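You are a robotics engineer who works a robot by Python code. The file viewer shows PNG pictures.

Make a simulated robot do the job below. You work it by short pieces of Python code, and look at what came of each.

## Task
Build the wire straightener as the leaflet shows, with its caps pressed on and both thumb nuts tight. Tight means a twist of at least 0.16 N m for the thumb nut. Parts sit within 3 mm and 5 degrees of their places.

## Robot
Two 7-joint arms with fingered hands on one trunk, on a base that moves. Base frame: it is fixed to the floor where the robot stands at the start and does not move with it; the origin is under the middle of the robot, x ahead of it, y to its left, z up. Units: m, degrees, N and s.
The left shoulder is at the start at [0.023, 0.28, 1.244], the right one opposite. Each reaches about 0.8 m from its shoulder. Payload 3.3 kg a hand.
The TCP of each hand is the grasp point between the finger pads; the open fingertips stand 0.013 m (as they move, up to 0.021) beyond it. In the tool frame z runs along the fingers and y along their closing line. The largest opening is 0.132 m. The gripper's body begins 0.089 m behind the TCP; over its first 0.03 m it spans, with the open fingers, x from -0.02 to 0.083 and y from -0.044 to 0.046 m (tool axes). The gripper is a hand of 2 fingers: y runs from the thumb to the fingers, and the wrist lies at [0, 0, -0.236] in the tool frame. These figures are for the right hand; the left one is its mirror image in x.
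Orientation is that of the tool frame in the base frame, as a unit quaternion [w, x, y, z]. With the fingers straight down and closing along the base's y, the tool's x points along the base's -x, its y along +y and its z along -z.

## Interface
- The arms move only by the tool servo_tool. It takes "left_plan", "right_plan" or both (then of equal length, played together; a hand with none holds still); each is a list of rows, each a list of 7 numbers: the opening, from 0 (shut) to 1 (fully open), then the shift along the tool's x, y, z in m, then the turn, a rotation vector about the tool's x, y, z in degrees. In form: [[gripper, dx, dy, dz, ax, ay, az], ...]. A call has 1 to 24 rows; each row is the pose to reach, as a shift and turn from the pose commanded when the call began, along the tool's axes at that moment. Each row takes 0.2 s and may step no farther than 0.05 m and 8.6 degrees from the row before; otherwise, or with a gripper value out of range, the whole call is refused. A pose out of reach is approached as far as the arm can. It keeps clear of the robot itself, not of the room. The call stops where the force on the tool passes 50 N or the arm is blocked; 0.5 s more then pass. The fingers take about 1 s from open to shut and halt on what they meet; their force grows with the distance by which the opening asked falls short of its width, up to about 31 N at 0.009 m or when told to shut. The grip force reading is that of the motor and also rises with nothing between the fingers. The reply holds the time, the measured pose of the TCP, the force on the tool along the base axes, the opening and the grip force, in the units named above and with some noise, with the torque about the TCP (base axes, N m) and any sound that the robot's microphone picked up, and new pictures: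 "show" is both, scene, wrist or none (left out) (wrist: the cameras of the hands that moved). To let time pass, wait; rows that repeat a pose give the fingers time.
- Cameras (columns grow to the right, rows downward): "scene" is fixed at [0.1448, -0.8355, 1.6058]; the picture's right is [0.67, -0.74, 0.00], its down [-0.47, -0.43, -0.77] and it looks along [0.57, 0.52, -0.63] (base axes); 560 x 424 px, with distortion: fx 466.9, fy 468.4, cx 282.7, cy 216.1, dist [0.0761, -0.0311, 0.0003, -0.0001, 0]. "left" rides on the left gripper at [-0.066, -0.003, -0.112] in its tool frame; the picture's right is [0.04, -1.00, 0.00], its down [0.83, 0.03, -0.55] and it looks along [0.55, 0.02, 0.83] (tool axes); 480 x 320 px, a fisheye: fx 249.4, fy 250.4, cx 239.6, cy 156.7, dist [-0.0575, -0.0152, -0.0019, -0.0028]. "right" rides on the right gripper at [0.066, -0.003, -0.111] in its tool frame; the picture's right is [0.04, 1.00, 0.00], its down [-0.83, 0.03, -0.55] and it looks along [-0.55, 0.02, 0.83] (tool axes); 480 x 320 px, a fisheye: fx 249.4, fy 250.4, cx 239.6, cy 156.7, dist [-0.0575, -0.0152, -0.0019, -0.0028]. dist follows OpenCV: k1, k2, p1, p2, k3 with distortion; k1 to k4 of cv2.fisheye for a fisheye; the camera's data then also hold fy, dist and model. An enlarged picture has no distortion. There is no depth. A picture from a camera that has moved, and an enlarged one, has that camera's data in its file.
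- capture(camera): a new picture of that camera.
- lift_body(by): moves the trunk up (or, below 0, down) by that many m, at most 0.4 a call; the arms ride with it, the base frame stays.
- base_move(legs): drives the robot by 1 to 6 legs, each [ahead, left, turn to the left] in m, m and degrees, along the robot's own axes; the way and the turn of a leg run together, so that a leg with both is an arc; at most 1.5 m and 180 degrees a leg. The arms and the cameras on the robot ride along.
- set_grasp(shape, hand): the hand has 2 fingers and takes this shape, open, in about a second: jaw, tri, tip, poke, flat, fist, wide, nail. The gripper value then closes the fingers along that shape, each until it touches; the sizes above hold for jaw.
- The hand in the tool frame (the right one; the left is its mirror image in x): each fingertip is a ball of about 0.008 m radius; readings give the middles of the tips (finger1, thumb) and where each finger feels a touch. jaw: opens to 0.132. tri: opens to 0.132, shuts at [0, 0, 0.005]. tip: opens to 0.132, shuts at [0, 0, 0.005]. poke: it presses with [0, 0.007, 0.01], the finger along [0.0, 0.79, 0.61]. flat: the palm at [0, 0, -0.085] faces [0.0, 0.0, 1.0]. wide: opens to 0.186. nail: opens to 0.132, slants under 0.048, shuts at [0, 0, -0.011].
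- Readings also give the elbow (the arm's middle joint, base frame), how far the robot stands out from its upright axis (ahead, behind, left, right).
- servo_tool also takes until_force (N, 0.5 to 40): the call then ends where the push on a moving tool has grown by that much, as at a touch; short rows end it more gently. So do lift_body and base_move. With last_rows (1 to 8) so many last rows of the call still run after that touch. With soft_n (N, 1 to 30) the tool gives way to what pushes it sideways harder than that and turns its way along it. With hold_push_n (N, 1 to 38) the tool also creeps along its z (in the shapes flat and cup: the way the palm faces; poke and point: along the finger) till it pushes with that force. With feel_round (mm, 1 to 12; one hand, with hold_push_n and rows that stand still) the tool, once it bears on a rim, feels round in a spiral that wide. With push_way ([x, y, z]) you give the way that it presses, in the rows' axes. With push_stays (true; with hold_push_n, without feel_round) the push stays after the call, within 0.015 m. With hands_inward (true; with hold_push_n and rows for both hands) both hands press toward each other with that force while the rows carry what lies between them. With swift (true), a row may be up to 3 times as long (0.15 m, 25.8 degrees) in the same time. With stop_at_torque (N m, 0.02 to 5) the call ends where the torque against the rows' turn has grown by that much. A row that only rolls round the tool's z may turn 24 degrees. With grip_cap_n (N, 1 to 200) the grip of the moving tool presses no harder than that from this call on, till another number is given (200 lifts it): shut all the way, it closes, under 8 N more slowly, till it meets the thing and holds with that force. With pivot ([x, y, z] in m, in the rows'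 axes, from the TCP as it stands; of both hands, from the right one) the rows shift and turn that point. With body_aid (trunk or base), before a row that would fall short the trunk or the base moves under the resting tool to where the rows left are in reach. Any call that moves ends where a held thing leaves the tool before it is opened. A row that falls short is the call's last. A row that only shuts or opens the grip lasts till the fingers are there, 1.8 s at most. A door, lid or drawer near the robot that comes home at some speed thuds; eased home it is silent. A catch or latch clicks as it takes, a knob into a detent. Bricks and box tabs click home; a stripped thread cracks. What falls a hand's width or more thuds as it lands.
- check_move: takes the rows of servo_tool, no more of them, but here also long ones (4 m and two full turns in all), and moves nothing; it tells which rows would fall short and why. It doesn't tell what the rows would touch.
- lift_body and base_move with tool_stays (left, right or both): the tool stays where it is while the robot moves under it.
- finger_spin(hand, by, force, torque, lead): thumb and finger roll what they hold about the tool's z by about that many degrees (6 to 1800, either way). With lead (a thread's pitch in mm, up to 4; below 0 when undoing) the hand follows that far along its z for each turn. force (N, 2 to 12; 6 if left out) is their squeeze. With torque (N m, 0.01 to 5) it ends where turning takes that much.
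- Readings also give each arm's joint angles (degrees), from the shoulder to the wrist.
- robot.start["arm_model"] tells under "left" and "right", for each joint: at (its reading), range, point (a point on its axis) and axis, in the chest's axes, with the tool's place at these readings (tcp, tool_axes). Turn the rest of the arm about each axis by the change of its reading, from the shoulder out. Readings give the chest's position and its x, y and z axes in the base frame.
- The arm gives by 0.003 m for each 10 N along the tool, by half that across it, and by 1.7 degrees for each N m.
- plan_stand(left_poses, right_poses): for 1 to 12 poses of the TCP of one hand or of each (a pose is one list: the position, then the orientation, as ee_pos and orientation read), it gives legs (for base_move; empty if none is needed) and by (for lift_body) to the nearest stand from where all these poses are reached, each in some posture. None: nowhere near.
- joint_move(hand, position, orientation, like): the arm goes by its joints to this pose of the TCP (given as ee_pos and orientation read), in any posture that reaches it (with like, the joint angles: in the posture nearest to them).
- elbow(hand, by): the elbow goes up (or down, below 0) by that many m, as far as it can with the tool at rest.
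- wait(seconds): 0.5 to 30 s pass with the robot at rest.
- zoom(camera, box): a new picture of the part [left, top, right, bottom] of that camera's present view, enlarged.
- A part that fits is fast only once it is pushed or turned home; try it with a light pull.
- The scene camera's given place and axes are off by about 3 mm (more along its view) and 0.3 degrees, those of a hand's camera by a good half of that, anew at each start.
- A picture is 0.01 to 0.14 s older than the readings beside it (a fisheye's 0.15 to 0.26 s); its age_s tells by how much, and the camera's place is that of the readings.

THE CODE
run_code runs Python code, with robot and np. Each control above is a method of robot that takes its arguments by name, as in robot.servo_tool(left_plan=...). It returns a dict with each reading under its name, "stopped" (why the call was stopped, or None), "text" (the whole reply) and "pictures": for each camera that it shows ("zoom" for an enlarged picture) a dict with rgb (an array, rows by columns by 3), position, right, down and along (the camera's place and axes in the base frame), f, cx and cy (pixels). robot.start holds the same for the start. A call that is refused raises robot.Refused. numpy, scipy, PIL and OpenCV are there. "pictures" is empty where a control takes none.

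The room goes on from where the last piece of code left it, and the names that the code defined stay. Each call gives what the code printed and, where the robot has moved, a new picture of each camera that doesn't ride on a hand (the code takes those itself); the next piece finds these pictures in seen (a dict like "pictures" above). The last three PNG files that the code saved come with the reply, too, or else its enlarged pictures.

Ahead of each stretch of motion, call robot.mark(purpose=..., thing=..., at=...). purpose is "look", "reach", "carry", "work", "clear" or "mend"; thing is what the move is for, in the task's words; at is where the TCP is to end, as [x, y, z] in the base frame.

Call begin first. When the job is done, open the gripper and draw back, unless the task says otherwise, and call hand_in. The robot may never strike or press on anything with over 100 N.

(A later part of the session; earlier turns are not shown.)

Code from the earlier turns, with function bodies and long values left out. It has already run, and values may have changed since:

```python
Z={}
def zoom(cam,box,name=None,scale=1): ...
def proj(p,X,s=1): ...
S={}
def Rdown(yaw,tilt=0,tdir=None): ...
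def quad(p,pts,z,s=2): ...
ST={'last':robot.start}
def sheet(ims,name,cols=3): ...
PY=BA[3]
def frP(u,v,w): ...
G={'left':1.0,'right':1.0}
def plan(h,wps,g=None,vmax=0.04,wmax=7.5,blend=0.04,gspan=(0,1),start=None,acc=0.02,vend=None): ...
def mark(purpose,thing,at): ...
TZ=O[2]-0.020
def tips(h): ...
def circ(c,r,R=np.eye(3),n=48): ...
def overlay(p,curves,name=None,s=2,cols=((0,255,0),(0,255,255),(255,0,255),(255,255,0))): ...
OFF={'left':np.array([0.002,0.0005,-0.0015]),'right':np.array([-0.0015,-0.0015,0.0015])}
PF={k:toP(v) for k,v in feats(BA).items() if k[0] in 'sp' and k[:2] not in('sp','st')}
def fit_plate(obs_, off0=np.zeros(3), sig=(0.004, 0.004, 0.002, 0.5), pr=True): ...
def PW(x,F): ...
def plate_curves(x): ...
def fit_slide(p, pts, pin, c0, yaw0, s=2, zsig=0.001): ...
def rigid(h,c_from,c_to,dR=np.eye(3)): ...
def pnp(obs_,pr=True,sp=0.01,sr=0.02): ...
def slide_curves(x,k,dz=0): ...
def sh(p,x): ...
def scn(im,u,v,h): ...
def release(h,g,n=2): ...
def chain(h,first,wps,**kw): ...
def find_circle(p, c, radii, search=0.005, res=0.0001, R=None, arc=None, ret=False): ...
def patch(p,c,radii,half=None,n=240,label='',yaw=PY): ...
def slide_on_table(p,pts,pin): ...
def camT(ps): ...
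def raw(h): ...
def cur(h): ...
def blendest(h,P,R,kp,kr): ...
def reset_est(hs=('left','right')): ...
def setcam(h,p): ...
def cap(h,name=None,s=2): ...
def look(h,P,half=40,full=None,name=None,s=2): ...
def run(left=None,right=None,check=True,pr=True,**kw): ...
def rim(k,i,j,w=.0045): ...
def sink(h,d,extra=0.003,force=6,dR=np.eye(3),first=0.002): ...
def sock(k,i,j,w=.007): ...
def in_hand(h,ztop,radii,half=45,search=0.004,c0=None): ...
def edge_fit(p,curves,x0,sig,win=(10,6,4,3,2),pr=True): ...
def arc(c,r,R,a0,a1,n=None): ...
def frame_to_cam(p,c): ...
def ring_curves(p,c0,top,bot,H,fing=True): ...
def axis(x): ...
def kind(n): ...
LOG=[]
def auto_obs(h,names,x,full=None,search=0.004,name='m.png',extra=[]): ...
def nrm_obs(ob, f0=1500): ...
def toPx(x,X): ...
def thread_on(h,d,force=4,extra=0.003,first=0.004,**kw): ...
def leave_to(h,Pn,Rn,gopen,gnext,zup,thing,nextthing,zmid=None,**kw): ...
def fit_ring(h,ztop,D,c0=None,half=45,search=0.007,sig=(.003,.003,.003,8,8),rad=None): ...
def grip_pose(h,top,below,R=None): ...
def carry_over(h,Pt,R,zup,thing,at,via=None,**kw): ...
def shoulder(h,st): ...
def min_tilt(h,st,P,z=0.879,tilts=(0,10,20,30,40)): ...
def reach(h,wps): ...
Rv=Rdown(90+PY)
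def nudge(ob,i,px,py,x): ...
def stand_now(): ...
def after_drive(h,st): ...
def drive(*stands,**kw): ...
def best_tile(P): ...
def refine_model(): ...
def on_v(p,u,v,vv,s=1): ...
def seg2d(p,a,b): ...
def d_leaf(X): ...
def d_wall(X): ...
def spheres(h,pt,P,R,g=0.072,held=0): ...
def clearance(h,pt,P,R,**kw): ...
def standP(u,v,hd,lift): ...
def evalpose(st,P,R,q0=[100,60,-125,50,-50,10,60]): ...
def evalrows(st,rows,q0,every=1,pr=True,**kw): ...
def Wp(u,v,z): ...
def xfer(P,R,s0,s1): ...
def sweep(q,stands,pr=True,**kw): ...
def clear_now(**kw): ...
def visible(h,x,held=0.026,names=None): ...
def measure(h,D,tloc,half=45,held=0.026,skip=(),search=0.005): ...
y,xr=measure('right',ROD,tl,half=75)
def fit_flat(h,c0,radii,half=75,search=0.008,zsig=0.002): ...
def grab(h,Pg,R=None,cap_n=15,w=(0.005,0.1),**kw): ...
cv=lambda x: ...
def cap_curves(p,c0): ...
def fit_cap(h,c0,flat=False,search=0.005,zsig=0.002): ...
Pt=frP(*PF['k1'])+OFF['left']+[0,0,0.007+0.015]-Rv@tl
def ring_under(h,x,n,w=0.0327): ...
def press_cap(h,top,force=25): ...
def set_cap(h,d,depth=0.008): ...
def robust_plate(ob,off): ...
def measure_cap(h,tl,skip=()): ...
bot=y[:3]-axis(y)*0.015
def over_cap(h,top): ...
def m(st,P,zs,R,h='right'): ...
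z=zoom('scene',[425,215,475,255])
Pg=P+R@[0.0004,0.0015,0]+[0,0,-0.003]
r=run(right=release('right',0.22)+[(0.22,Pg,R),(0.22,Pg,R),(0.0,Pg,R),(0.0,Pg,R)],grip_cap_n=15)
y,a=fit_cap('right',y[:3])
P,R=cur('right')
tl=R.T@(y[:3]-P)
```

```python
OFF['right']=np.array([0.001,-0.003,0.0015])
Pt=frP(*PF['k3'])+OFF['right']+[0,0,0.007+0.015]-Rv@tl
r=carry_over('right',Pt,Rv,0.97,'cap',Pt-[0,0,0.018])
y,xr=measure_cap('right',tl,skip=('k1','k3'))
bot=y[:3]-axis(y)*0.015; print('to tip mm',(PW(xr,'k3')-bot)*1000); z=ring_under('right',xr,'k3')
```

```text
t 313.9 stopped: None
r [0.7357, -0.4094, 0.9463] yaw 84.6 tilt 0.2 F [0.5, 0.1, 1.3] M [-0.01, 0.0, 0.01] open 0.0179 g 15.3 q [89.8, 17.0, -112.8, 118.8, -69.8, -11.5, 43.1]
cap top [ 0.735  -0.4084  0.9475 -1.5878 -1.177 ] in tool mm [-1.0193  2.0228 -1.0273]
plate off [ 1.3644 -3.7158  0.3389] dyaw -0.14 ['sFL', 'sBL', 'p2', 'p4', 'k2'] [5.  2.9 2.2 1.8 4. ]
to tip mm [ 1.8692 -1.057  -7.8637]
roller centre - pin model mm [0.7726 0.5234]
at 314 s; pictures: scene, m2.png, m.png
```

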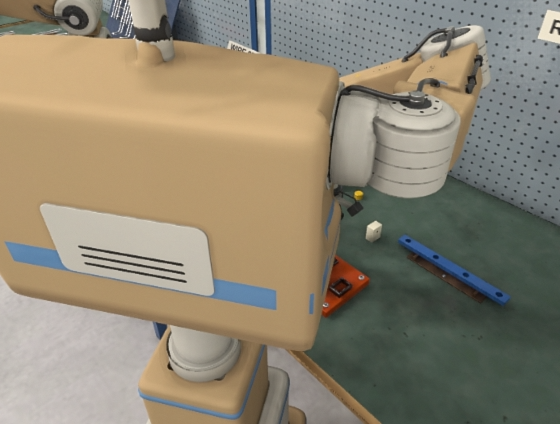

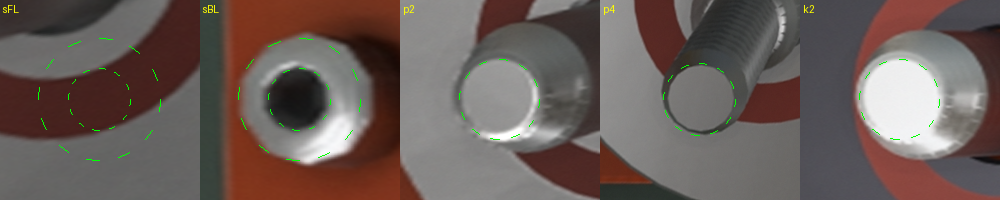

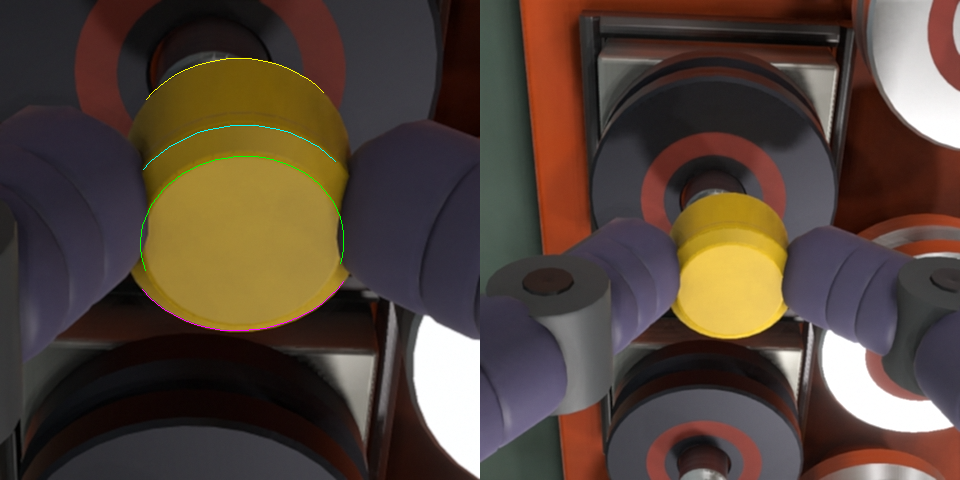

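```python
ob=LOG[-1][1]; del ob[0]; xr,ob=robust_plate(ob,OFF['right']); z=ring_under('right',xr,'k3')
d=PW(xr,'k3')-bot; d[:2]+=0.3*(z-PW(xr,'k3')[:2]); print(d*1000)
assert ST['fit_ok'] and np.linalg.norm(d[:2])<0.004
def set_cap(h,d,depth=0.013,force=10):
    P0,R=cur(h)
    r=run(**{h:plan(h,[(P0+[d[0],d[1],min(0,d[2]+0.003)],R),(P0+d-[0,0,depth],R)],vmax=0.003,acc=0.003,blend=0.001)},until_force=force)
    print('went',(cur(h)[0]-P0)*1000,'tip at',d[2]*1000); return r
mark('carry','cap',cur('right')[0]+d-[0,0,0.01]); r=set_cap('right',d)
OFF['right']=xr[:3].copy()
y,xr=measure_cap('right',tl,skip=('k1','k3','sFL'))
bot=y[:3]-axis(y)*0.015; print('to tip mm',(PW(xr,'k3')-bot)*1000)
```

```text
plate off [ 1.2661 -3.7665  0.5487] dyaw -0.01 ['sBL', 'p2', 'p4', 'k2'] [0.7 3.  0.8 3.2]
roller centre - pin model mm [0.6916 0.4596]
[ 2.144  -0.9323 -7.6539]
t 316.1 stopped: None
r [0.7398, -0.4095, 0.9292] yaw 84.6 tilt 0.2 F [-0.2, -0.8, 7.1] M [0.02, 0.02, 0.02] open 0.0186 g 15.6 q [87.1, 17.3, -114.2, 115.6, -68.1, -13.7, 39.6]
  >> heard: snap
went [  2.3556  -0.6272 -19.6427] tip at -7.653947309297693
cap top [ 0.7371 -0.409   0.9298 -1.3204 -0.2681] in tool mm [-0.9771  2.3266 -2.9332]
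plate off [ 0.2855 -2.7412 -0.0963] dyaw -0.11 ['sBL', 'p2', 'p4', 'k2'] [0.6 3.4 0.9 3.3]
to tip mm [-0.9868  0.4983  9.4438]
at 316 s; pictures: scene, m2.png, m.png
```

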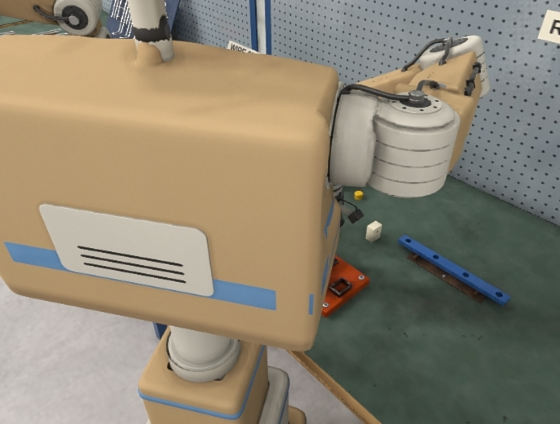

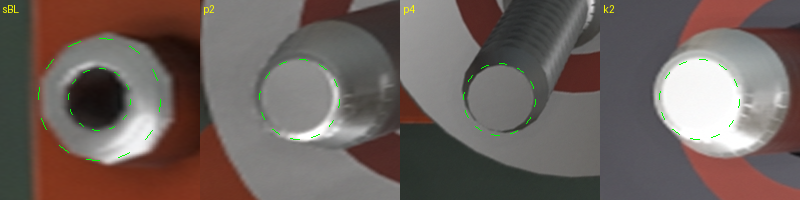

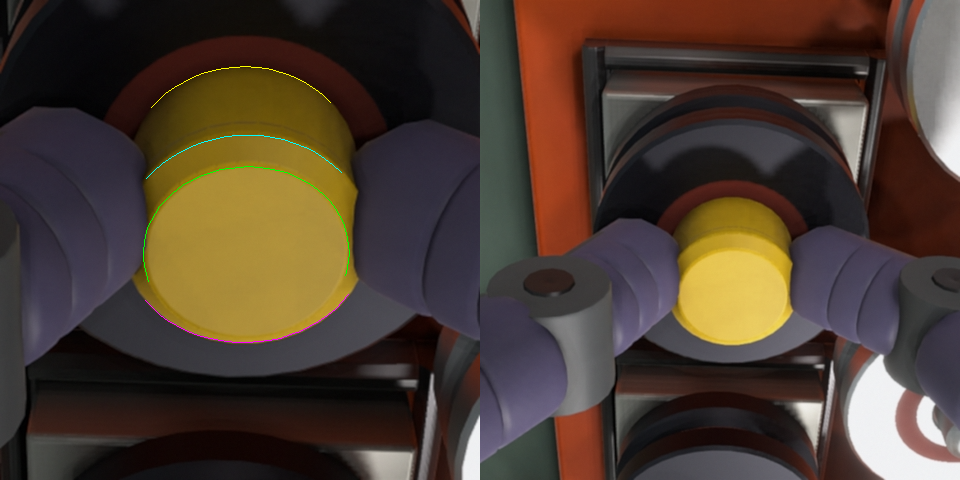

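```python
q=best_tile(S['cap2']); S['cap2']=find_circle(q,np.r_[S['cap2'][:2],TZ+0.015],[0.009],0.006,res=0.00015); print(S['cap2'])
Rk=Rdown(36,20); Pn=np.r_[S['cap2'][:2]+[-0.002,-0.004],0.882]-Rk@[0,0,0.005]
r=leave_to('right',Pn,Rk,0.24,0.32,0.98,'cap','cap',zmid=0.945)
y,a=fit_cap('right',np.r_[S['cap2'][:2]+[0,-0.003],0.878],flat=True); sheet([a],'m0.png')
```

```text
[ 1.0074 -0.3199  0.8759]
t 321.0 stopped: None
r [1.0063, -0.3222, 0.8841] yaw 36.2 tilt 19.8 F [-0.7, 0.2, 0.0] M [-0.01, 0.02, -0.01] open 0.0416 g 0.1 q [76.9, 12.7, -110.6, 50.6, -46.8, -7.0, 32.6]
cap top [ 1.0081 -0.3219  0.8769] in tool mm [-0.0064 -0.4239  8.7382]
at 321 s; pictures: scene, m0.png
```

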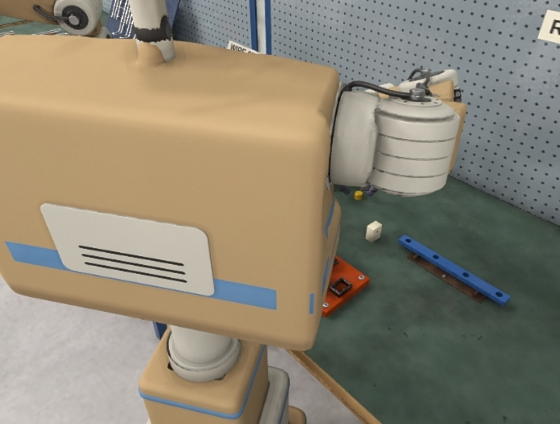

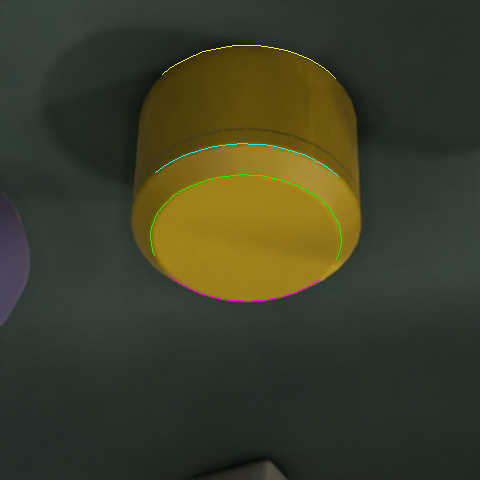

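```python
Pg=grip_pose('right',y[:3],0.0052); mark('reach','cap',Pg)
r=grab('right',Pg,cap_n=15,w=(0.013,0.024)); print(r['right_fingertips'],r.get('right_touch'))
y,a=fit_cap('right',y[:3]); P,R=cur('right'); tl=R.T@(y[:3]-P); sheet([a],'m0.png')
assert abs(y[3])<6 and abs(y[4])<6
Rp=Rdown(90+PY,20); OFF['right']=np.array([0.001,-0.003,0.0005])
Pt=frP(*PF['k2'])+OFF['right']+[0,0,0.007+0.015]-Rp@tl
r=carry_over('right',Pt,Rp,0.97,'cap',Pt-[0,0,0.018])
y,xr=measure_cap('right',tl,skip=('k1','k2','k3','sFL'))
bot=y[:3]-axis(y)*0.015; print('to tip mm',(PW(xr,'k2')-bot)*1000); z=ring_under('right',xr,'k2')
```

```text
t 323.9 stopped: None
r [1.0056, -0.3229, 0.8764] yaw 36.1 tilt 20.1 F [0.6, 0.5, -0.2] M [0.01, 0.03, 0.03] open 0.0168 g 6.6 q [75.8, 11.9, -110.9, 48.6, -45.8, -6.5, 31.8]
[[-0.0002, 0.0175, 0.0052], [0.0002, -0.0146, 0.0045]] [[-0.0006, 0.0119, 0.0042], [-0.0017, -0.0087, 0.0051]]
cap top [ 1.0081 -0.3182  0.8769 -0.5589  0.0255] in tool mm [-4.0807  2.7381  0.9334]
t 327.6 stopped: None
r [0.7454, -0.3438, 0.9467] yaw 84.6 tilt 19.9 F [0.1, -0.1, 0.3] M [0.01, 0.03, 0.0] open 0.0164 g 6.8 q [86.6, 24.7, -113.0, 120.8, -52.6, -26.5, 31.0]
cap top [ 0.7436 -0.3379  0.947  -0.9132 -0.798 ] in tool mm [-4.9341  2.6472  1.2863]
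plate off [ 1.9778 -0.3173  1.5224] dyaw 0.14 ['sBL', 'p1', 'p3'] [2.1 2.3 0.5]
to tip mm [ 1.1687  3.0187 -6.1745]
roller centre - pin model mm [-0.6268  0.6807]
at 328 s; pictures: scene, m0.png, m2.png, m.png
```

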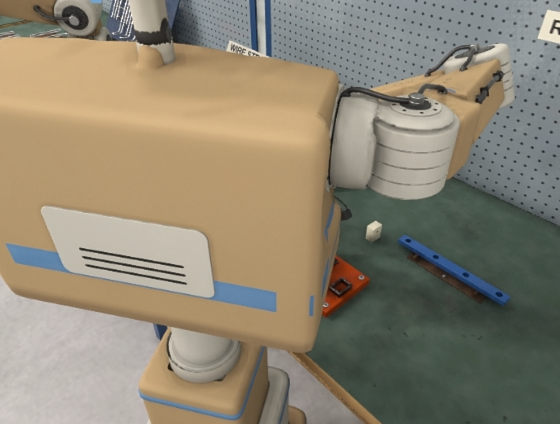

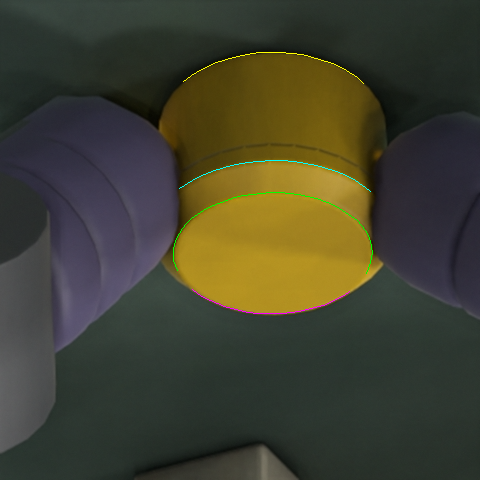

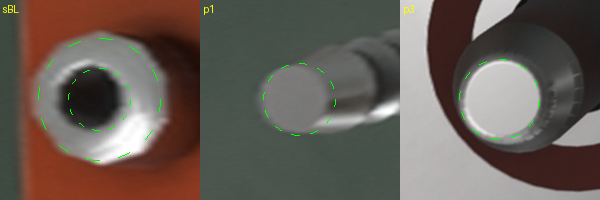

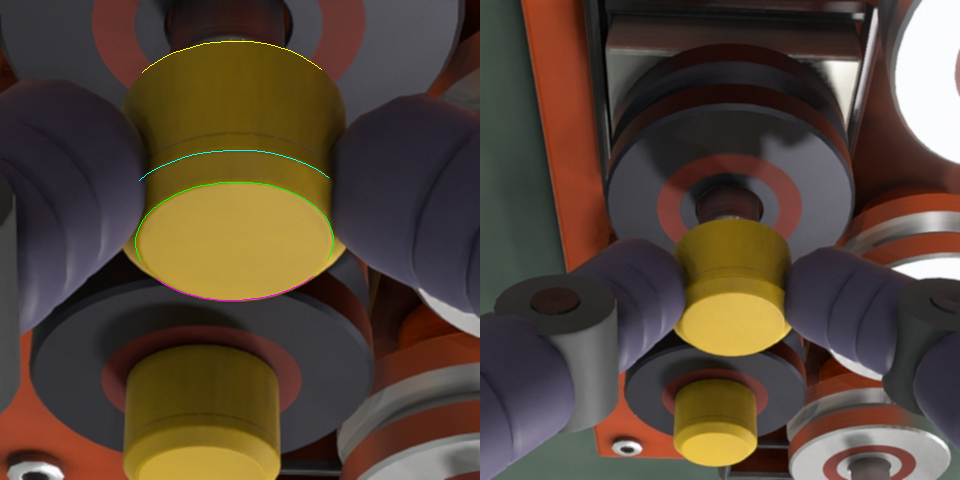

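```python
d=PW(xr,'k2')-bot; d[:2]+=0.3*(z-PW(xr,'k2')[:2]); P,R=cur('right'); mark('carry','cap',P+d-[0,0,0.01])
r=run(right=plan('right',[(P+d+[0,0,0.003],R)],vmax=0.004,acc=0.004))
OFF['right']=xr[:3].copy(); tl=R.T@(y[:3]-P)
y,xr=measure_cap('right',tl,skip=('k1','k2','k3','sFL'))
bot=y[:3]-axis(y)*0.015; z=ring_under('right',xr,'k2'); d=PW(xr,'k2')-bot; d[:2]+=0.3*(z-PW(xr,'k2')[:2]); print(d*1000)
if ST['fit_ok'] and np.linalg.norm(d[:2])<0.0025:
    r=set_cap('right',d,depth=0.012,force=8)
    y,xr=measure_cap('right',tl,skip=('k1','k2','k3','sFL'))
    bot=y[:3]-axis(y)*0.015; print('to tip mm',(PW(xr,'k2')-bot)*1000)
```

```text
t 328.5 stopped: None
r [0.7461, -0.3411, 0.942] yaw 84.6 tilt 19.9 F [0.9, -0.7, 1.1] M [0.04, -0.02, -0.01] open 0.0164 g 6.5 q [86.0, 24.1, -113.0, 119.6, -52.2, -26.5, 30.3]
cap top [ 0.7444 -0.335   0.9435 -1.0091 -0.8384] in tool mm [-4.9313  2.6363  1.2653]
plate off [ 2.5525 -1.106   1.8684] dyaw 0.14 ['sBL', 'p1', 'p3'] [1.4 1.5 0.2]
roller centre - pin model mm [-0.9004  0.54  ]
[ 0.6703 -0.445  -2.2616]
t 330.2 stopped: None
r [0.7481, -0.3419, 0.9308] yaw 84.8 tilt 19.7 F [-1.7, -2.6, 3.6] M [-0.02, 0.05, 0.01] open 0.0164 g 14.9 q [84.0, 24.2, -113.6, 117.5, -50.6, -27.2, 27.5]
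went [  0.9299  -0.7945 -13.6306] tip at -2.261603936028256
cap top [ 0.7442 -0.3339  0.9289  4.322  -3.6479] in tool mm [-6.3055  3.9885  2.7528]
plate off [ 1.6941 -2.412   0.608 ] dyaw 0.09 ['sBL', 'p1', 'p3'] [0.3 0.3 0.1]
to tip mm [-0.3973 -4.451  10.9726]
at 330 s; pictures: scene, m2.png, m.png
```

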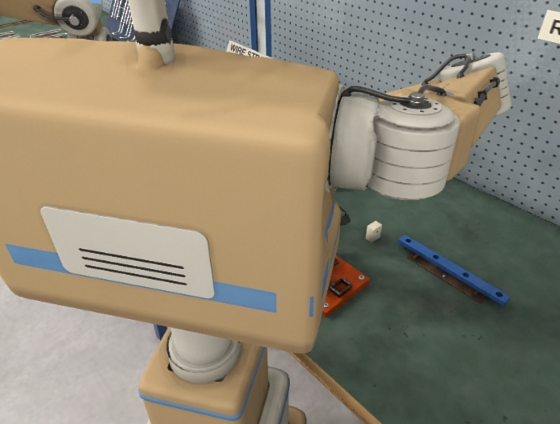

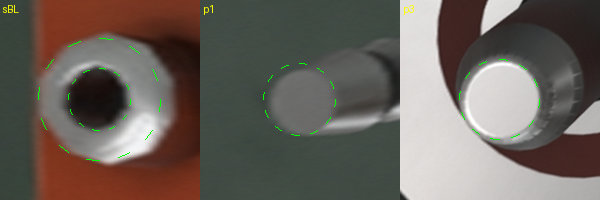

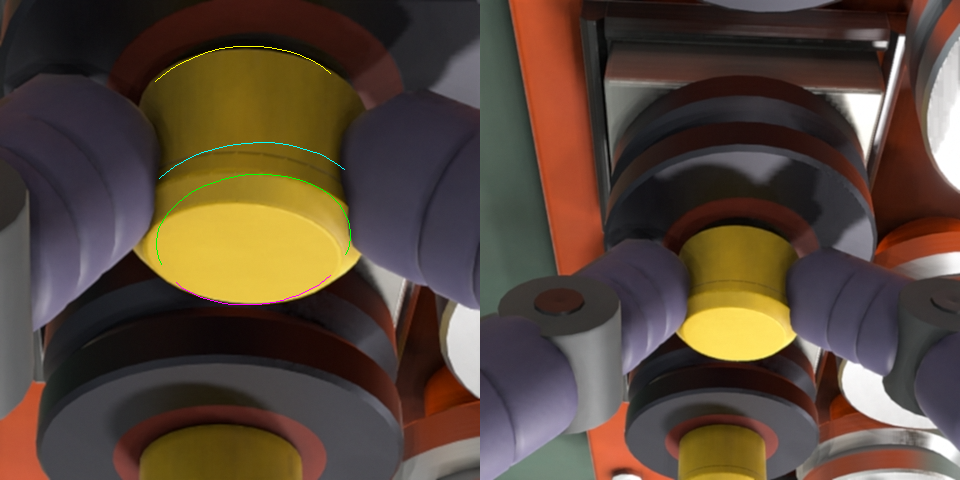

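```python
top=PW(xr,'k2')+[0,0,0.0055]
r=over_cap('right',top)
p=look('right',top-[0,0,0.005],50); x0=xr.copy(); x2,ob=robust_plate(auto_obs('right',['sBL','p1','p3'],x0,name=None),xr[:3])
t2=PW(x2,'k2')+[0,0,0.0055]; print('tips mid - cap top mm',(np.mean(tips('right'),0)-t2)*1000)
overlay(p,[circ(t2,0.009),circ(t2-[0,0,0.015],0.0109)],'o.png',s=1.2);
```

```text
t 335.1 stopped: None
r [0.7452, -0.3402, 0.9483] yaw 84.6 tilt 19.8 F [0.5, -0.8, 0.5] M [-0.02, 0.0, -0.01] open 0.0001 g 31.3 q [86.4, 23.5, -112.1, 120.2, -53.6, -26.2, 31.9]
[[-0.0003, 0.006, 0.0045], [-0.0003, -0.0043, 0.0041]]
plate off [ 2.0895 -3.266   2.1952] dyaw 0.10 ['sBL', 'p1', 'p3'] [1.  1.1 0.2]
tips mid - cap top mm [-1.0481  0.5776 12.7835]
at 335 s; pictures: scene, o.png
```

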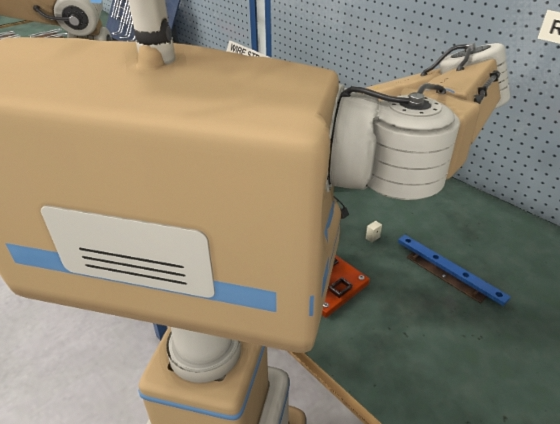

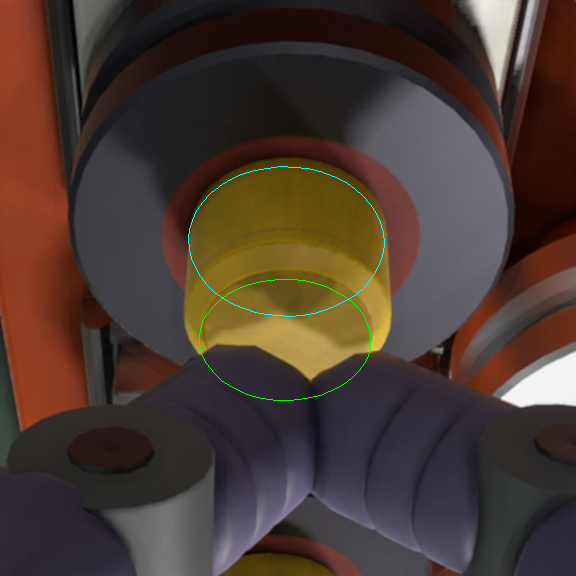

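```python
P0,R=cur('right'); mark('work','cap',P0-[0,0,0.006])
r=run(right=plan('right',[(P0+[0.0008,-0.0008,-0.012],R)],vmax=0.003,acc=0.003),until_force=14); print((cur('right')[0]-P0)*1000)
```

```text
t 336.9 stopped: stopped in row 6 (right hand): the force on the tool changed by as much as was asked; the commanded pose now lies on the row's line, as far along as the tool got
r [0.7454, -0.3389, 0.9438] yaw 84.6 tilt 19.9 F [-0.8, 0.2, 2.7] M [-0.02, 0.01, 0.06] open 0.0001 g 30.6 q [85.6, 23.7, -112.1, 119.3, -53.0, -26.5, 30.7]
  >> heard: snap
[ 0.6415  0.3836 -4.9464]
at 337 s; pictures: scene
```

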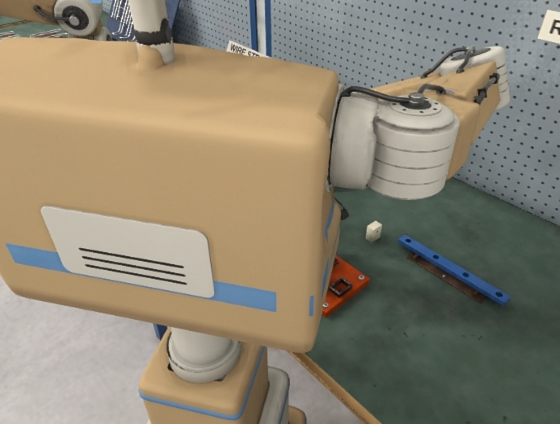

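```python
P,R=cur('right'); Pn=np.r_[S['g2'][:2]+[0.001,-0.003],0.912]; Rg=Rdown(84.2)
mark('reach','guide',Pn)
r=run(right=plan('right',[(P+[0,0,0.03],None),(Pn+[0,0,0.05],Rg),(Pn,Rg)],g=0.38,gspan=(0.15,0.75),blend=0.03,vmax=0.035))
Z['G2']=look('right',Pn-[0,0,0.022],55,None,'o.png',1.6)
```

```text
t 339.2 stopped: None
r [0.9007, -0.4414, 0.9128] yaw 84.4 tilt 0.3 F [0.1, -0.1, 0.6] M [0.03, -0.01, -0.01] open 0.0491 g 0.1 q [90.5, 27.6, -119.6, 87.0, -60.3, 1.3, 3.2]
at 339 s; pictures: scene, o.png
```

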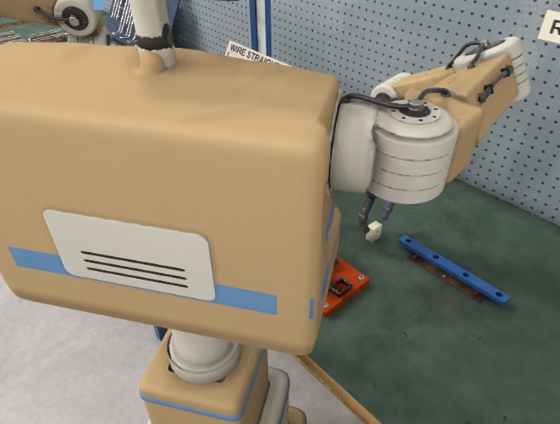

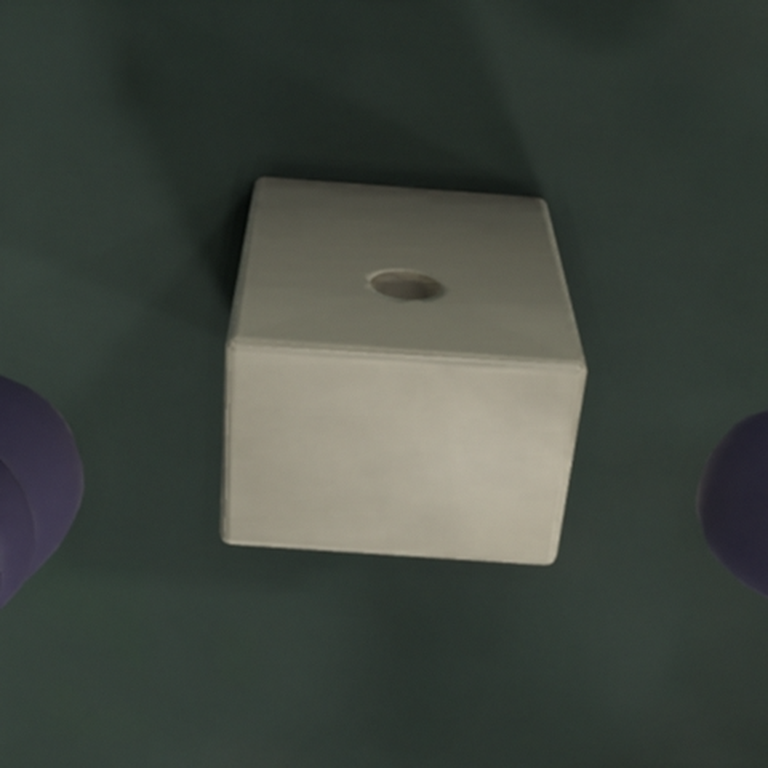

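```python
import inspect
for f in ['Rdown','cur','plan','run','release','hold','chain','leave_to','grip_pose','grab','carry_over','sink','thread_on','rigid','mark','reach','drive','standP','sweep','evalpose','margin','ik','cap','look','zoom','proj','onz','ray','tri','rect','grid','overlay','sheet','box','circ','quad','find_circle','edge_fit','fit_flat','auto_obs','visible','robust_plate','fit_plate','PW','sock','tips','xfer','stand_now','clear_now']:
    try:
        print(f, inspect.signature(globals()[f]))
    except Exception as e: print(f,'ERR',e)
print(cur('right'))
print(G, S)
```

```text
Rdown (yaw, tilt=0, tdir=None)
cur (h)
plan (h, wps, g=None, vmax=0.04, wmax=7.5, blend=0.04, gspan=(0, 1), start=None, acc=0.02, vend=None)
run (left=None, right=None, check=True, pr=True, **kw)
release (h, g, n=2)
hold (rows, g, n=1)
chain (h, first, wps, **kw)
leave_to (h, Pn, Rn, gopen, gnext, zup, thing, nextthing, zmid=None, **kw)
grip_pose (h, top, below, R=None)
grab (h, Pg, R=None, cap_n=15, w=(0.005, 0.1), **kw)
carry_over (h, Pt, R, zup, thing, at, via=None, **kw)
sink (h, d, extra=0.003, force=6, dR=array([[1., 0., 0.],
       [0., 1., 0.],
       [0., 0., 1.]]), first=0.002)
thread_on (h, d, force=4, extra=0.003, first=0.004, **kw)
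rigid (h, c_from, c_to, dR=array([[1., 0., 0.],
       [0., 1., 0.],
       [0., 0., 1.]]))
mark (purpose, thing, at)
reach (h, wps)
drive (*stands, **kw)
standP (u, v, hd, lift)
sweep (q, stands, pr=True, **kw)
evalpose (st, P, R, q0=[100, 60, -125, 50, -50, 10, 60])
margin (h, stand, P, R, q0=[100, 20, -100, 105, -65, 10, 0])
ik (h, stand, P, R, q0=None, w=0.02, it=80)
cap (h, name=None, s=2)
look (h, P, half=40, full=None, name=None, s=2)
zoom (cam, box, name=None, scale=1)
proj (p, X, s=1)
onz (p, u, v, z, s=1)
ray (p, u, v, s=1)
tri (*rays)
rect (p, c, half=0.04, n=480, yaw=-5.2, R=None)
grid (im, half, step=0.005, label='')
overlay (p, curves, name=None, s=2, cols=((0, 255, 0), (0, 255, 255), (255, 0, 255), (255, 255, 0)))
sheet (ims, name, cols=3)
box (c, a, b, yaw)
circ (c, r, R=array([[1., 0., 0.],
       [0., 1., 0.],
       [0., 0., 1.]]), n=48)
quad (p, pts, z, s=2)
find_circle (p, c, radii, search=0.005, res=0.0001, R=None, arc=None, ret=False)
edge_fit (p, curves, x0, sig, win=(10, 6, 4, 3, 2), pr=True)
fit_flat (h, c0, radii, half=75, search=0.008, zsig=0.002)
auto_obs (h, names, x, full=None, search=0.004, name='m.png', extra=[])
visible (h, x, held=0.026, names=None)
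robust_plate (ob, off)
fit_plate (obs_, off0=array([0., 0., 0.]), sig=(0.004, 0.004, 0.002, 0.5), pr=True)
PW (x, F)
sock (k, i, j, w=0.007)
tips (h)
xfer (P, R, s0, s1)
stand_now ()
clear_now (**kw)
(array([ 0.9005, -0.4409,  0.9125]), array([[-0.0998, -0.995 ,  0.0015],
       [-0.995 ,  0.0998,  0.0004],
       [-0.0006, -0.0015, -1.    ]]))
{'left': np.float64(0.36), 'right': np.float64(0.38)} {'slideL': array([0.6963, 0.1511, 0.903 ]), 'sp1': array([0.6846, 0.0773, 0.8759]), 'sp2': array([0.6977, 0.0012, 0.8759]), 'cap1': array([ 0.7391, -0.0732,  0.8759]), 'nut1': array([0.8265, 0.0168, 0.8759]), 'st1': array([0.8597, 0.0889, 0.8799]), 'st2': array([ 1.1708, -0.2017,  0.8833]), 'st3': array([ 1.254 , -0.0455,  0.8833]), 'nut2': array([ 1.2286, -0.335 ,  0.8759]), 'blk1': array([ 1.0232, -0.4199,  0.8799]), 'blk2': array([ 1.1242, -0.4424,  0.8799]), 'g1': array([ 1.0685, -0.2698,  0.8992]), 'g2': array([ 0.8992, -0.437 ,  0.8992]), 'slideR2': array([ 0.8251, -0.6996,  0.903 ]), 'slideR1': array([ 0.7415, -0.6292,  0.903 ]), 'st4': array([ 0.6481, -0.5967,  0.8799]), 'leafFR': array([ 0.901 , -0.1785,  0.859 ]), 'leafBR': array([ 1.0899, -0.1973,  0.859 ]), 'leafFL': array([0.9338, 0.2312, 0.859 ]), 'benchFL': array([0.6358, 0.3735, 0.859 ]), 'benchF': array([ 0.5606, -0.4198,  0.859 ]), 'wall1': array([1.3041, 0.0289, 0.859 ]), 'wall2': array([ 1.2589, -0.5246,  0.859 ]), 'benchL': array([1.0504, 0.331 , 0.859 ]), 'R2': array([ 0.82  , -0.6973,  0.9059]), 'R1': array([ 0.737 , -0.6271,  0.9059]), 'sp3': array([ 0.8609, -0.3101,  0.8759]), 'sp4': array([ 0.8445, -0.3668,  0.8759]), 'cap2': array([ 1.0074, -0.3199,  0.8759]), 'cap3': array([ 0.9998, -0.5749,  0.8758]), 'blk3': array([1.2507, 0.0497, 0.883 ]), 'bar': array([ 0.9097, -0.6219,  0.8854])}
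at 339 s; pictures: none, as the robot has not moved
```

```python
p=look('right',np.array([0.8992,-0.437,0.885]),half=95,name='a.png',s=1.6)
Z['G2b']=p
print(type(p), {k:(v.shape if hasattr(v,'shape') and v.size>3 else v) for k,v in p.items()})
print(tips('right'))
import dis
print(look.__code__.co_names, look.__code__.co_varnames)
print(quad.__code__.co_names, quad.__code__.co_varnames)
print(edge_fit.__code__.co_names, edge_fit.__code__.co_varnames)
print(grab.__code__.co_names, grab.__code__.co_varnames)
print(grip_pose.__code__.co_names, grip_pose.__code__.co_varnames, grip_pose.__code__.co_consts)
```

```text
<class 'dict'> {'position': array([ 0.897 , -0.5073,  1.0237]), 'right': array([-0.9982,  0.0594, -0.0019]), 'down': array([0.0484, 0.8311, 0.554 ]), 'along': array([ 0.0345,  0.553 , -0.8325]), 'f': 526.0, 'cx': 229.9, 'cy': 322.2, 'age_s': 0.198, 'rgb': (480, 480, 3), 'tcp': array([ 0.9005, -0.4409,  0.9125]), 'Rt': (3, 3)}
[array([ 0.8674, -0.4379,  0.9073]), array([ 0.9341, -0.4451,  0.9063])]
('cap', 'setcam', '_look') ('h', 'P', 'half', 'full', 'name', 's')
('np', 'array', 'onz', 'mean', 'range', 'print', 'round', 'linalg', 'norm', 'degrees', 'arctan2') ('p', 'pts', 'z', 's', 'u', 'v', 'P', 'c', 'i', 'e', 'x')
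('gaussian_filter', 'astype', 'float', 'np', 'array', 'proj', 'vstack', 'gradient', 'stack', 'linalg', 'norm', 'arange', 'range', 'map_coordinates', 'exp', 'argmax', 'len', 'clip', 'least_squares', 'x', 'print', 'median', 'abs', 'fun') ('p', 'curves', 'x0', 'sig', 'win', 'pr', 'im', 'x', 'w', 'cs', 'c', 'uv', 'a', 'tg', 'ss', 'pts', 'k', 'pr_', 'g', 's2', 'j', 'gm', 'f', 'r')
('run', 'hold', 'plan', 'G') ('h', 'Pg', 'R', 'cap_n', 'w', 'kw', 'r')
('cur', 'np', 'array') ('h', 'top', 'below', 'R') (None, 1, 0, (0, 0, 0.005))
at 339 s; pictures: a.png
```

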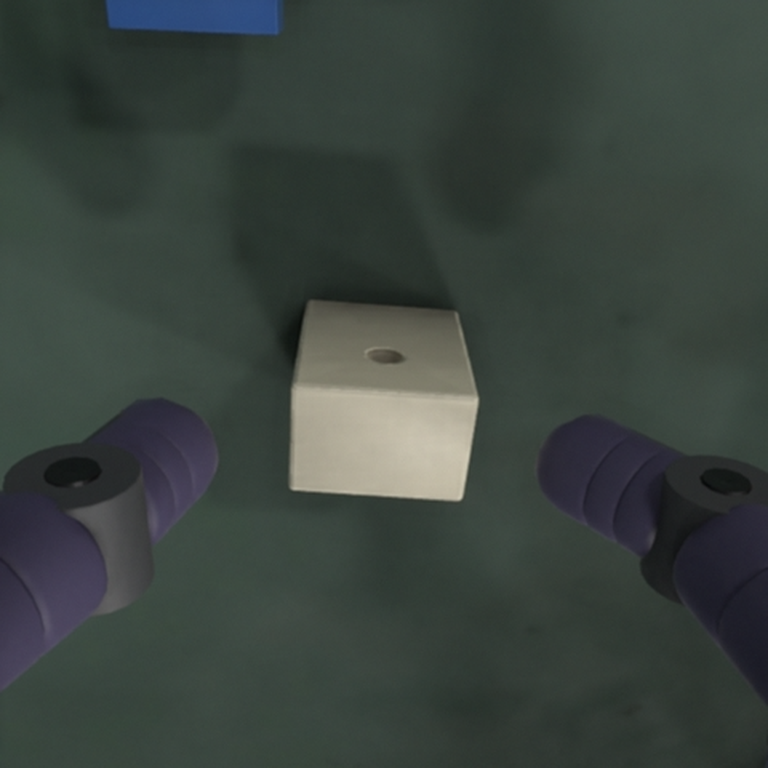

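```python
from scipy.optimize import least_squares
def gcorn(x):
    cx,cy,zt,yaw,a,b,hh=x
    c,s=np.cos(np.radians(yaw)),np.sin(np.radians(yaw))
    A=np.array([c,s,0]);B=np.array([-s,c,0]);C=np.array([cx,cy,zt])
    d={}
    for i in(-1,1):
        for j in(-1,1):
            d[(i,j,1)]=C+i*a/2*A+j*b/2*B
            d[(i,j,0)]=C+i*a/2*A+j*b/2*B-np.array([0,0,hh])
    return d
def fit_guide(p,pts,x0,s=1.6,sig=(.01,.01,.002,10,.0005,.0005,.001)):
    x0=np.array(x0,float)
    def f(x):
        d=gcorn(x);r=[]
        for k,uv in pts.items():
            r+=list((np.array(proj(p,d[k],s)).ravel()-np.array(uv))/1.5)
        return np.r_[r,(x-x0)/np.array(sig)]
    r=least_squares(f,x0,x_scale=sig);print(np.round(r.x,4),np.round(r.fun,1));return r.x
pts={(1,-1,1):(291,385),(-1,-1,1):(479,398),(-1,1,1):(464,501),(1,1,1):(289,490),(1,-1,0):(307,299),(-1,-1,0):(459,311)}
xg=fit_guide(p,pts,[0.8992,-0.437,0.9005,-5.9,0.0295,0.0193,0.0383])
xg=fit_guide(p,pts,[0.8992,-0.437,0.9005,-5.9,0.0295,0.0193,0.0383],sig=(.01,.01,.002,10,.003,.003,.004))
print(raw('right') if callable(raw) else raw)
```

```text
[ 0.899  -0.4406  0.9026 -7.5846  0.0298  0.0194  0.039 ] [ 0.3 -0.1  0.6 -0.3 -0.5 -0.1 -0.1 -0.1 -0.   0.7 -0.4 -0.  -0.  -0.4  1.  -0.2  0.5  0.2  0.7]
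[ 0.8991 -0.4395  0.9007 -7.591   0.0303  0.0197  0.0399] [ 0.2  0.   0.7 -0.1 -0.4 -0.  -0.2 -0.  -0.   0.5 -0.4 -0.3 -0.  -0.2  0.1 -0.2  0.3  0.1  0.4]
(array([ 0.9007, -0.4414,  0.9128]), array([[-0.0974, -0.9952,  0.0043],
       [-0.9952,  0.0974,  0.0012],
       [-0.0016, -0.0042, -1.    ]]))
at 339 s; pictures: none, as the robot has not moved
```

```python
Rg=Rdown(82.4)
Pg=np.array([0.8991,-0.4397,0.8975])
mark('reach','guide',Pg)
r=grab('right',Pg,Rg,cap_n=15,w=(0.024,0.035))
p=look('right',np.array([0.8992,-0.44,0.89]),half=70,name='a.png',s=1.6)
Z['G2h']=p
```

```text
t 341.6 stopped: None
r [0.8986, -0.4393, 0.8974] yaw 82.5 tilt 0.1 F [-0.3, 0.3, 0.1] M [0.04, 0.01, -0.01] open 0.0259 g 15.3 q [88.2, 26.6, -119.6, 84.8, -59.2, 0.5, 4.3]
at 342 s; pictures: scene, a.png
```

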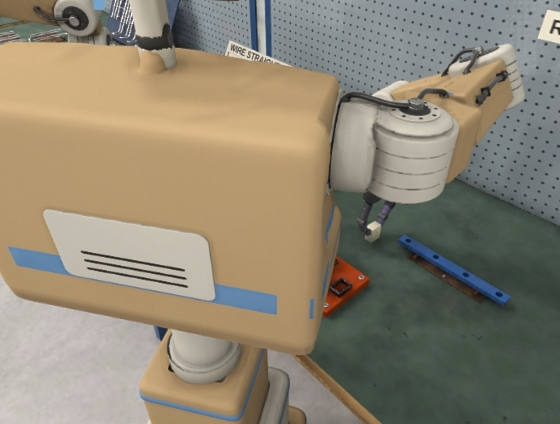

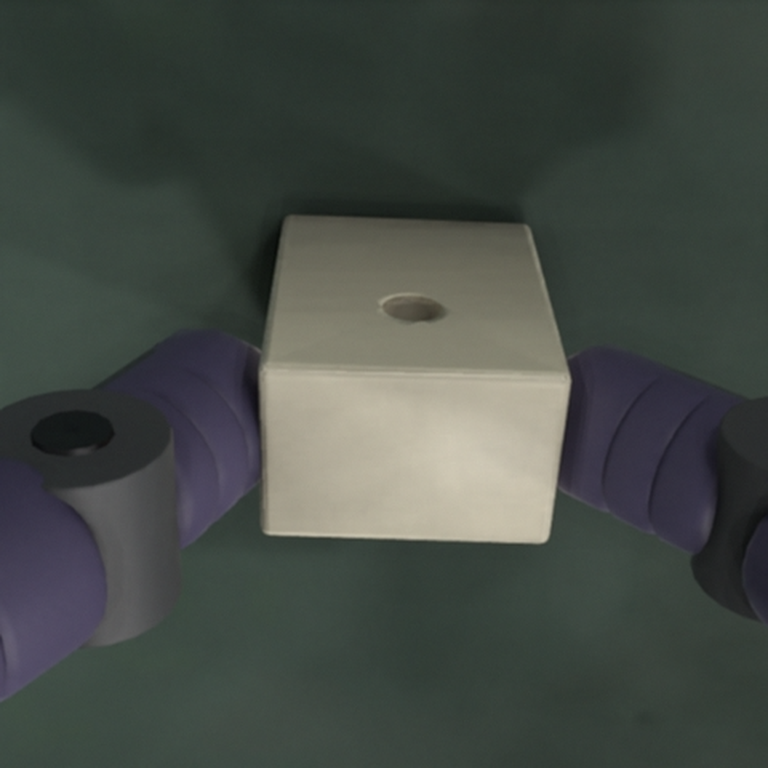

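```python
pts={(1,-1,1):(259,366),(-1,-1,1):(572,377),(-1,1,1):(549,545),(1,1,1):(261,534),(1,-1,0):(285,214),(-1,-1,0):(529,223)}
xg=fit_guide(p,pts,[0.8992,-0.4395,0.9007,-7.6,0.030,0.020,0.040],sig=(.01,.01,.003,10,.0002,.0002,.0004))
P0,R0=p['tcp'],p['Rt']
ctool=R0.T@(np.array(xg[:3])-P0); print('top centre in tool',ctool, 'yaw rel', xg[3]+90-82.5)
SR=frP(-0.0013,-0.1523,0.008); print(SR,OFF)
dyaw=PY-xg[3]
Rn=Rdown(82.4+dyaw)
top_t=SR+OFF['right']+np.array([0,0,0.040+0.006])
Pt=top_t-Rn@ctool
print(Pt,dyaw)
```

```text
[ 0.8968 -0.4392  0.9017 -7.5222  0.0301  0.0199  0.04  ] [-0.3 -0.1 -0.5 -0.  -0.7 -0.3  0.3  0.7  0.4 -0.3  1.1 -0.  -0.2  0.   0.3  0.   0.4 -0.5 -0. ]
top centre in tool [-0.0001  0.0022 -0.0042] yaw rel -0.02217804989153649
[ 0.7038 -0.4845  0.8889] {'left': array([ 0.0017, -0.001 , -0.0014]), 'right': array([ 0.002 , -0.0003,  0.0015])}
[ 0.7079 -0.4851  0.9322] 2.1526115878312426
at 342 s; pictures: none, as the robot has not moved
```

```python
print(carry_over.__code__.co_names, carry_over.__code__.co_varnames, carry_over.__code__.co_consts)
Pc,Rc=cur('right')
Pend=Pt-np.array([0,0,0.016])
mark('carry','guide',Pend)
rows=plan('right',[(np.array([Pc[0],Pc[1],0.925]),Rc),(np.array([Pc[0]-0.05,Pc[1]-0.018,0.948]),Rn),(np.array([Pt[0]+0.01,Pt[1],0.948]),Rn),(Pt,Rn)],g=0.0,blend=0.02)
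print(len(rows))
r=run(right=rows)
p=look('right',SR+np.array([0,0,0.015]),half=100,name='a.png',s=1.8)
Z['G2o']=p
```

```text
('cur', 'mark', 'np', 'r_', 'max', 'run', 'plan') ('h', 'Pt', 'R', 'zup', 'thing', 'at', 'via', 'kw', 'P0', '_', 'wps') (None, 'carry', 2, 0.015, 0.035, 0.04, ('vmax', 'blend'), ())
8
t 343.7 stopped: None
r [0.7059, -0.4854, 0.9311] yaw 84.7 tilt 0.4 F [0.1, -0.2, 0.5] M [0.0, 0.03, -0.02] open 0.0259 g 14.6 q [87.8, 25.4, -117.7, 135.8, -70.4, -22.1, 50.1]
at 344 s; pictures: scene, a.png
```

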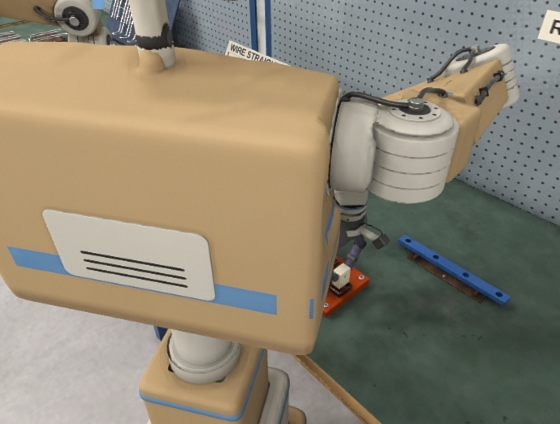

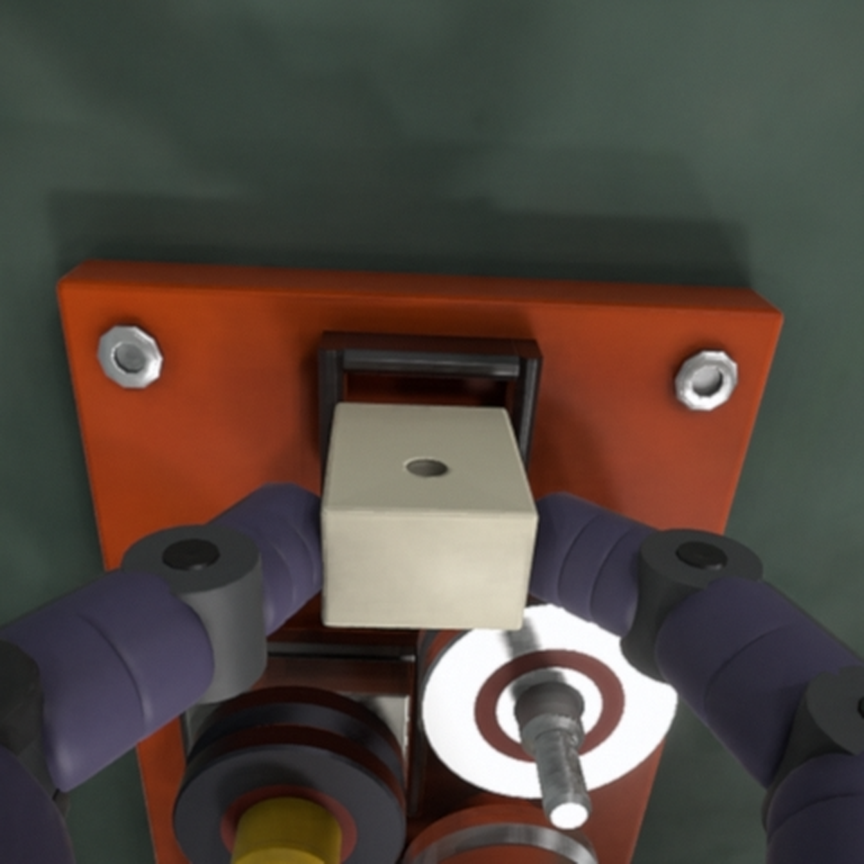

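```python
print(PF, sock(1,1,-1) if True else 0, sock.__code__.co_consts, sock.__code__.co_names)
try: print(sock('R',1,-1))
except Exception as e: print(e)
```

```text
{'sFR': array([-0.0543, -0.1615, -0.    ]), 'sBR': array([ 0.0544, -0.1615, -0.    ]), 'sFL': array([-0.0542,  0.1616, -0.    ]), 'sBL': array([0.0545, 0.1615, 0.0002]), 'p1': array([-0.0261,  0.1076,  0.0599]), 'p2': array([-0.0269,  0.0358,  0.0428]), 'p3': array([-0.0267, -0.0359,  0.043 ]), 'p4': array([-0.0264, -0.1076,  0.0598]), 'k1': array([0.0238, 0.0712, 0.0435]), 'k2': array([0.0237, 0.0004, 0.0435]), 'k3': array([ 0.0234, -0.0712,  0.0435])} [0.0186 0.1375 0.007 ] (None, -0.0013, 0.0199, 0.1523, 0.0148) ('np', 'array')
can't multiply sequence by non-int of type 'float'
at 344 s; pictures: none, as the robot has not moved
```

```python
s=1.8
obs=[(p,PF['sBR'],129,356,s),(p,PF['sFR'],706,380,s),(p,PF['p4'],569,815,s),(p,sock(-1,1,-1,0.008),318,347,s),(p,sock(-1,-1,-1,0.008),543,358,s)]
x=fit_plate(obs,OFF['right'])
pts={(1,-1,1):(321,508),(-1,-1,1):(539,515),(-1,1,1):(522,631),(1,1,1):(323,627),(1,-1,0):(337,401),(-1,-1,0):(507,407)}
Pn,Rr=p['tcp'],p['Rt']
c0=Pn+Rr@ctool
xg=fit_guide(p,pts,[*c0,-5.4,0.030,0.020,0.040],s=s,sig=(.002,.002,.0005,10,.0002,.0002,.0004))
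SRm=PW(x,np.array([-0.0013,-0.1523,0.008]))
print('socket',SRm,'block bottom',xg[:2],xg[2]-xg[6],'d',SRm[:2]-xg[:2], 'x',x)
d=gcorn(xg)
def sockc(k,w,a=0.0199,b=0.0148):
    return np.array([PW(x,np.array([-0.0013+i*a,k*0.1523+j*b,w])) for i,j in[(1,1),(1,-1),(-1,-1),(-1,1),(1,1)]])
bl=[np.array([d[(i,j,k)] for i,j in[(1,1),(1,-1),(-1,-1),(-1,1),(1,1)]]) for k in(0,1)]
overlay(p,[sockc(-1,0.008),sockc(-1,0.008,0.0155,0.0105),bl[0],bl[1]],'a.png',s=s)
```

```text
plate off mm [-0.1749 -3.281   1.9324] dyaw -0.15 res px [ 0.  -0.   1.4  0.1 -0.8 -0.6 -0.3  1.1 -0.3 -0.4]
[ 0.7043 -0.4851  0.9359 -4.9512  0.0301  0.02    0.0401] [-0.5  0.1 -1.  -0.3 -0.1  0.4  0.  -0.5  1.   0.4  1.  -0.1 -0.1 -0.   0.3  0.   0.3  0.1  0.2]
socket [ 0.7032 -0.4878  0.8908] block bottom [ 0.7043 -0.4851] 0.8958257513519284 d [-0.0011 -0.0027] x [-0.0002 -0.0033  0.0019 -0.1486]
at 344 s; pictures: a.png
```

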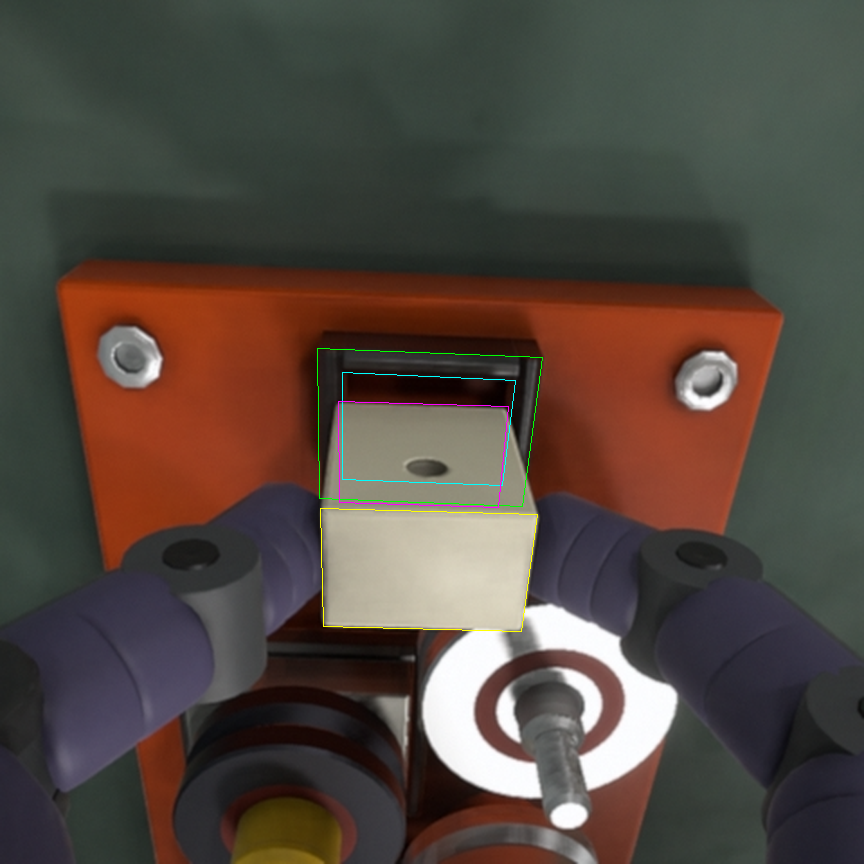

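```python
print(cur('right')[0], raw('right')[0])
Pc,Rc=cur('right')
from scipy.spatial.transform import Rotation as Rot
dR=Rot.from_euler('z',-0.5,degrees=True).as_matrix()
dd=np.array([-0.0011,-0.0027,-0.003])
rows=plan('right',[(Pc+dd,dR@Rc)],g=0.0)
print(np.round(rows,4))
r=run(right=rows)
p=look('right',SR+np.array([0,0,0.015]),half=100,name='a.png',s=1.8)
Z['G2o2']=p
```

```text
[ 0.7067 -0.4853  0.9315] [ 0.7059 -0.4854  0.9311]
Traceback (most recent call last):
  File "code146", line 8, in <module>
    print(np.round(rows,4))
          ~~~~~~~~^^^^^^^^
ValueError: setting an array element with a sequence. The requested array has an inhomogeneous shape after 2 dimensions. The detected shape was (1, 3) + inhomogeneous part.
at 344 s; pictures: none, as the robot has not moved
```

```python
r=run(right=rows)
p=look('right',SR+np.array([0,0,0.015]),half=100,name='a.png',s=1.8)
Z['G2o2']=p
```

```text
t 344.3 stopped: None
r [0.7057, -0.4894, 0.9277] yaw 84.3 tilt 0.4 F [0.4, 0.5, -0.5] M [0.01, 0.01, 0.0] open 0.0259 g 14.7 q [87.1, 25.8, -118.2, 135.5, -70.2, -22.9, 50.0]
at 344 s; pictures: scene, a.png
```

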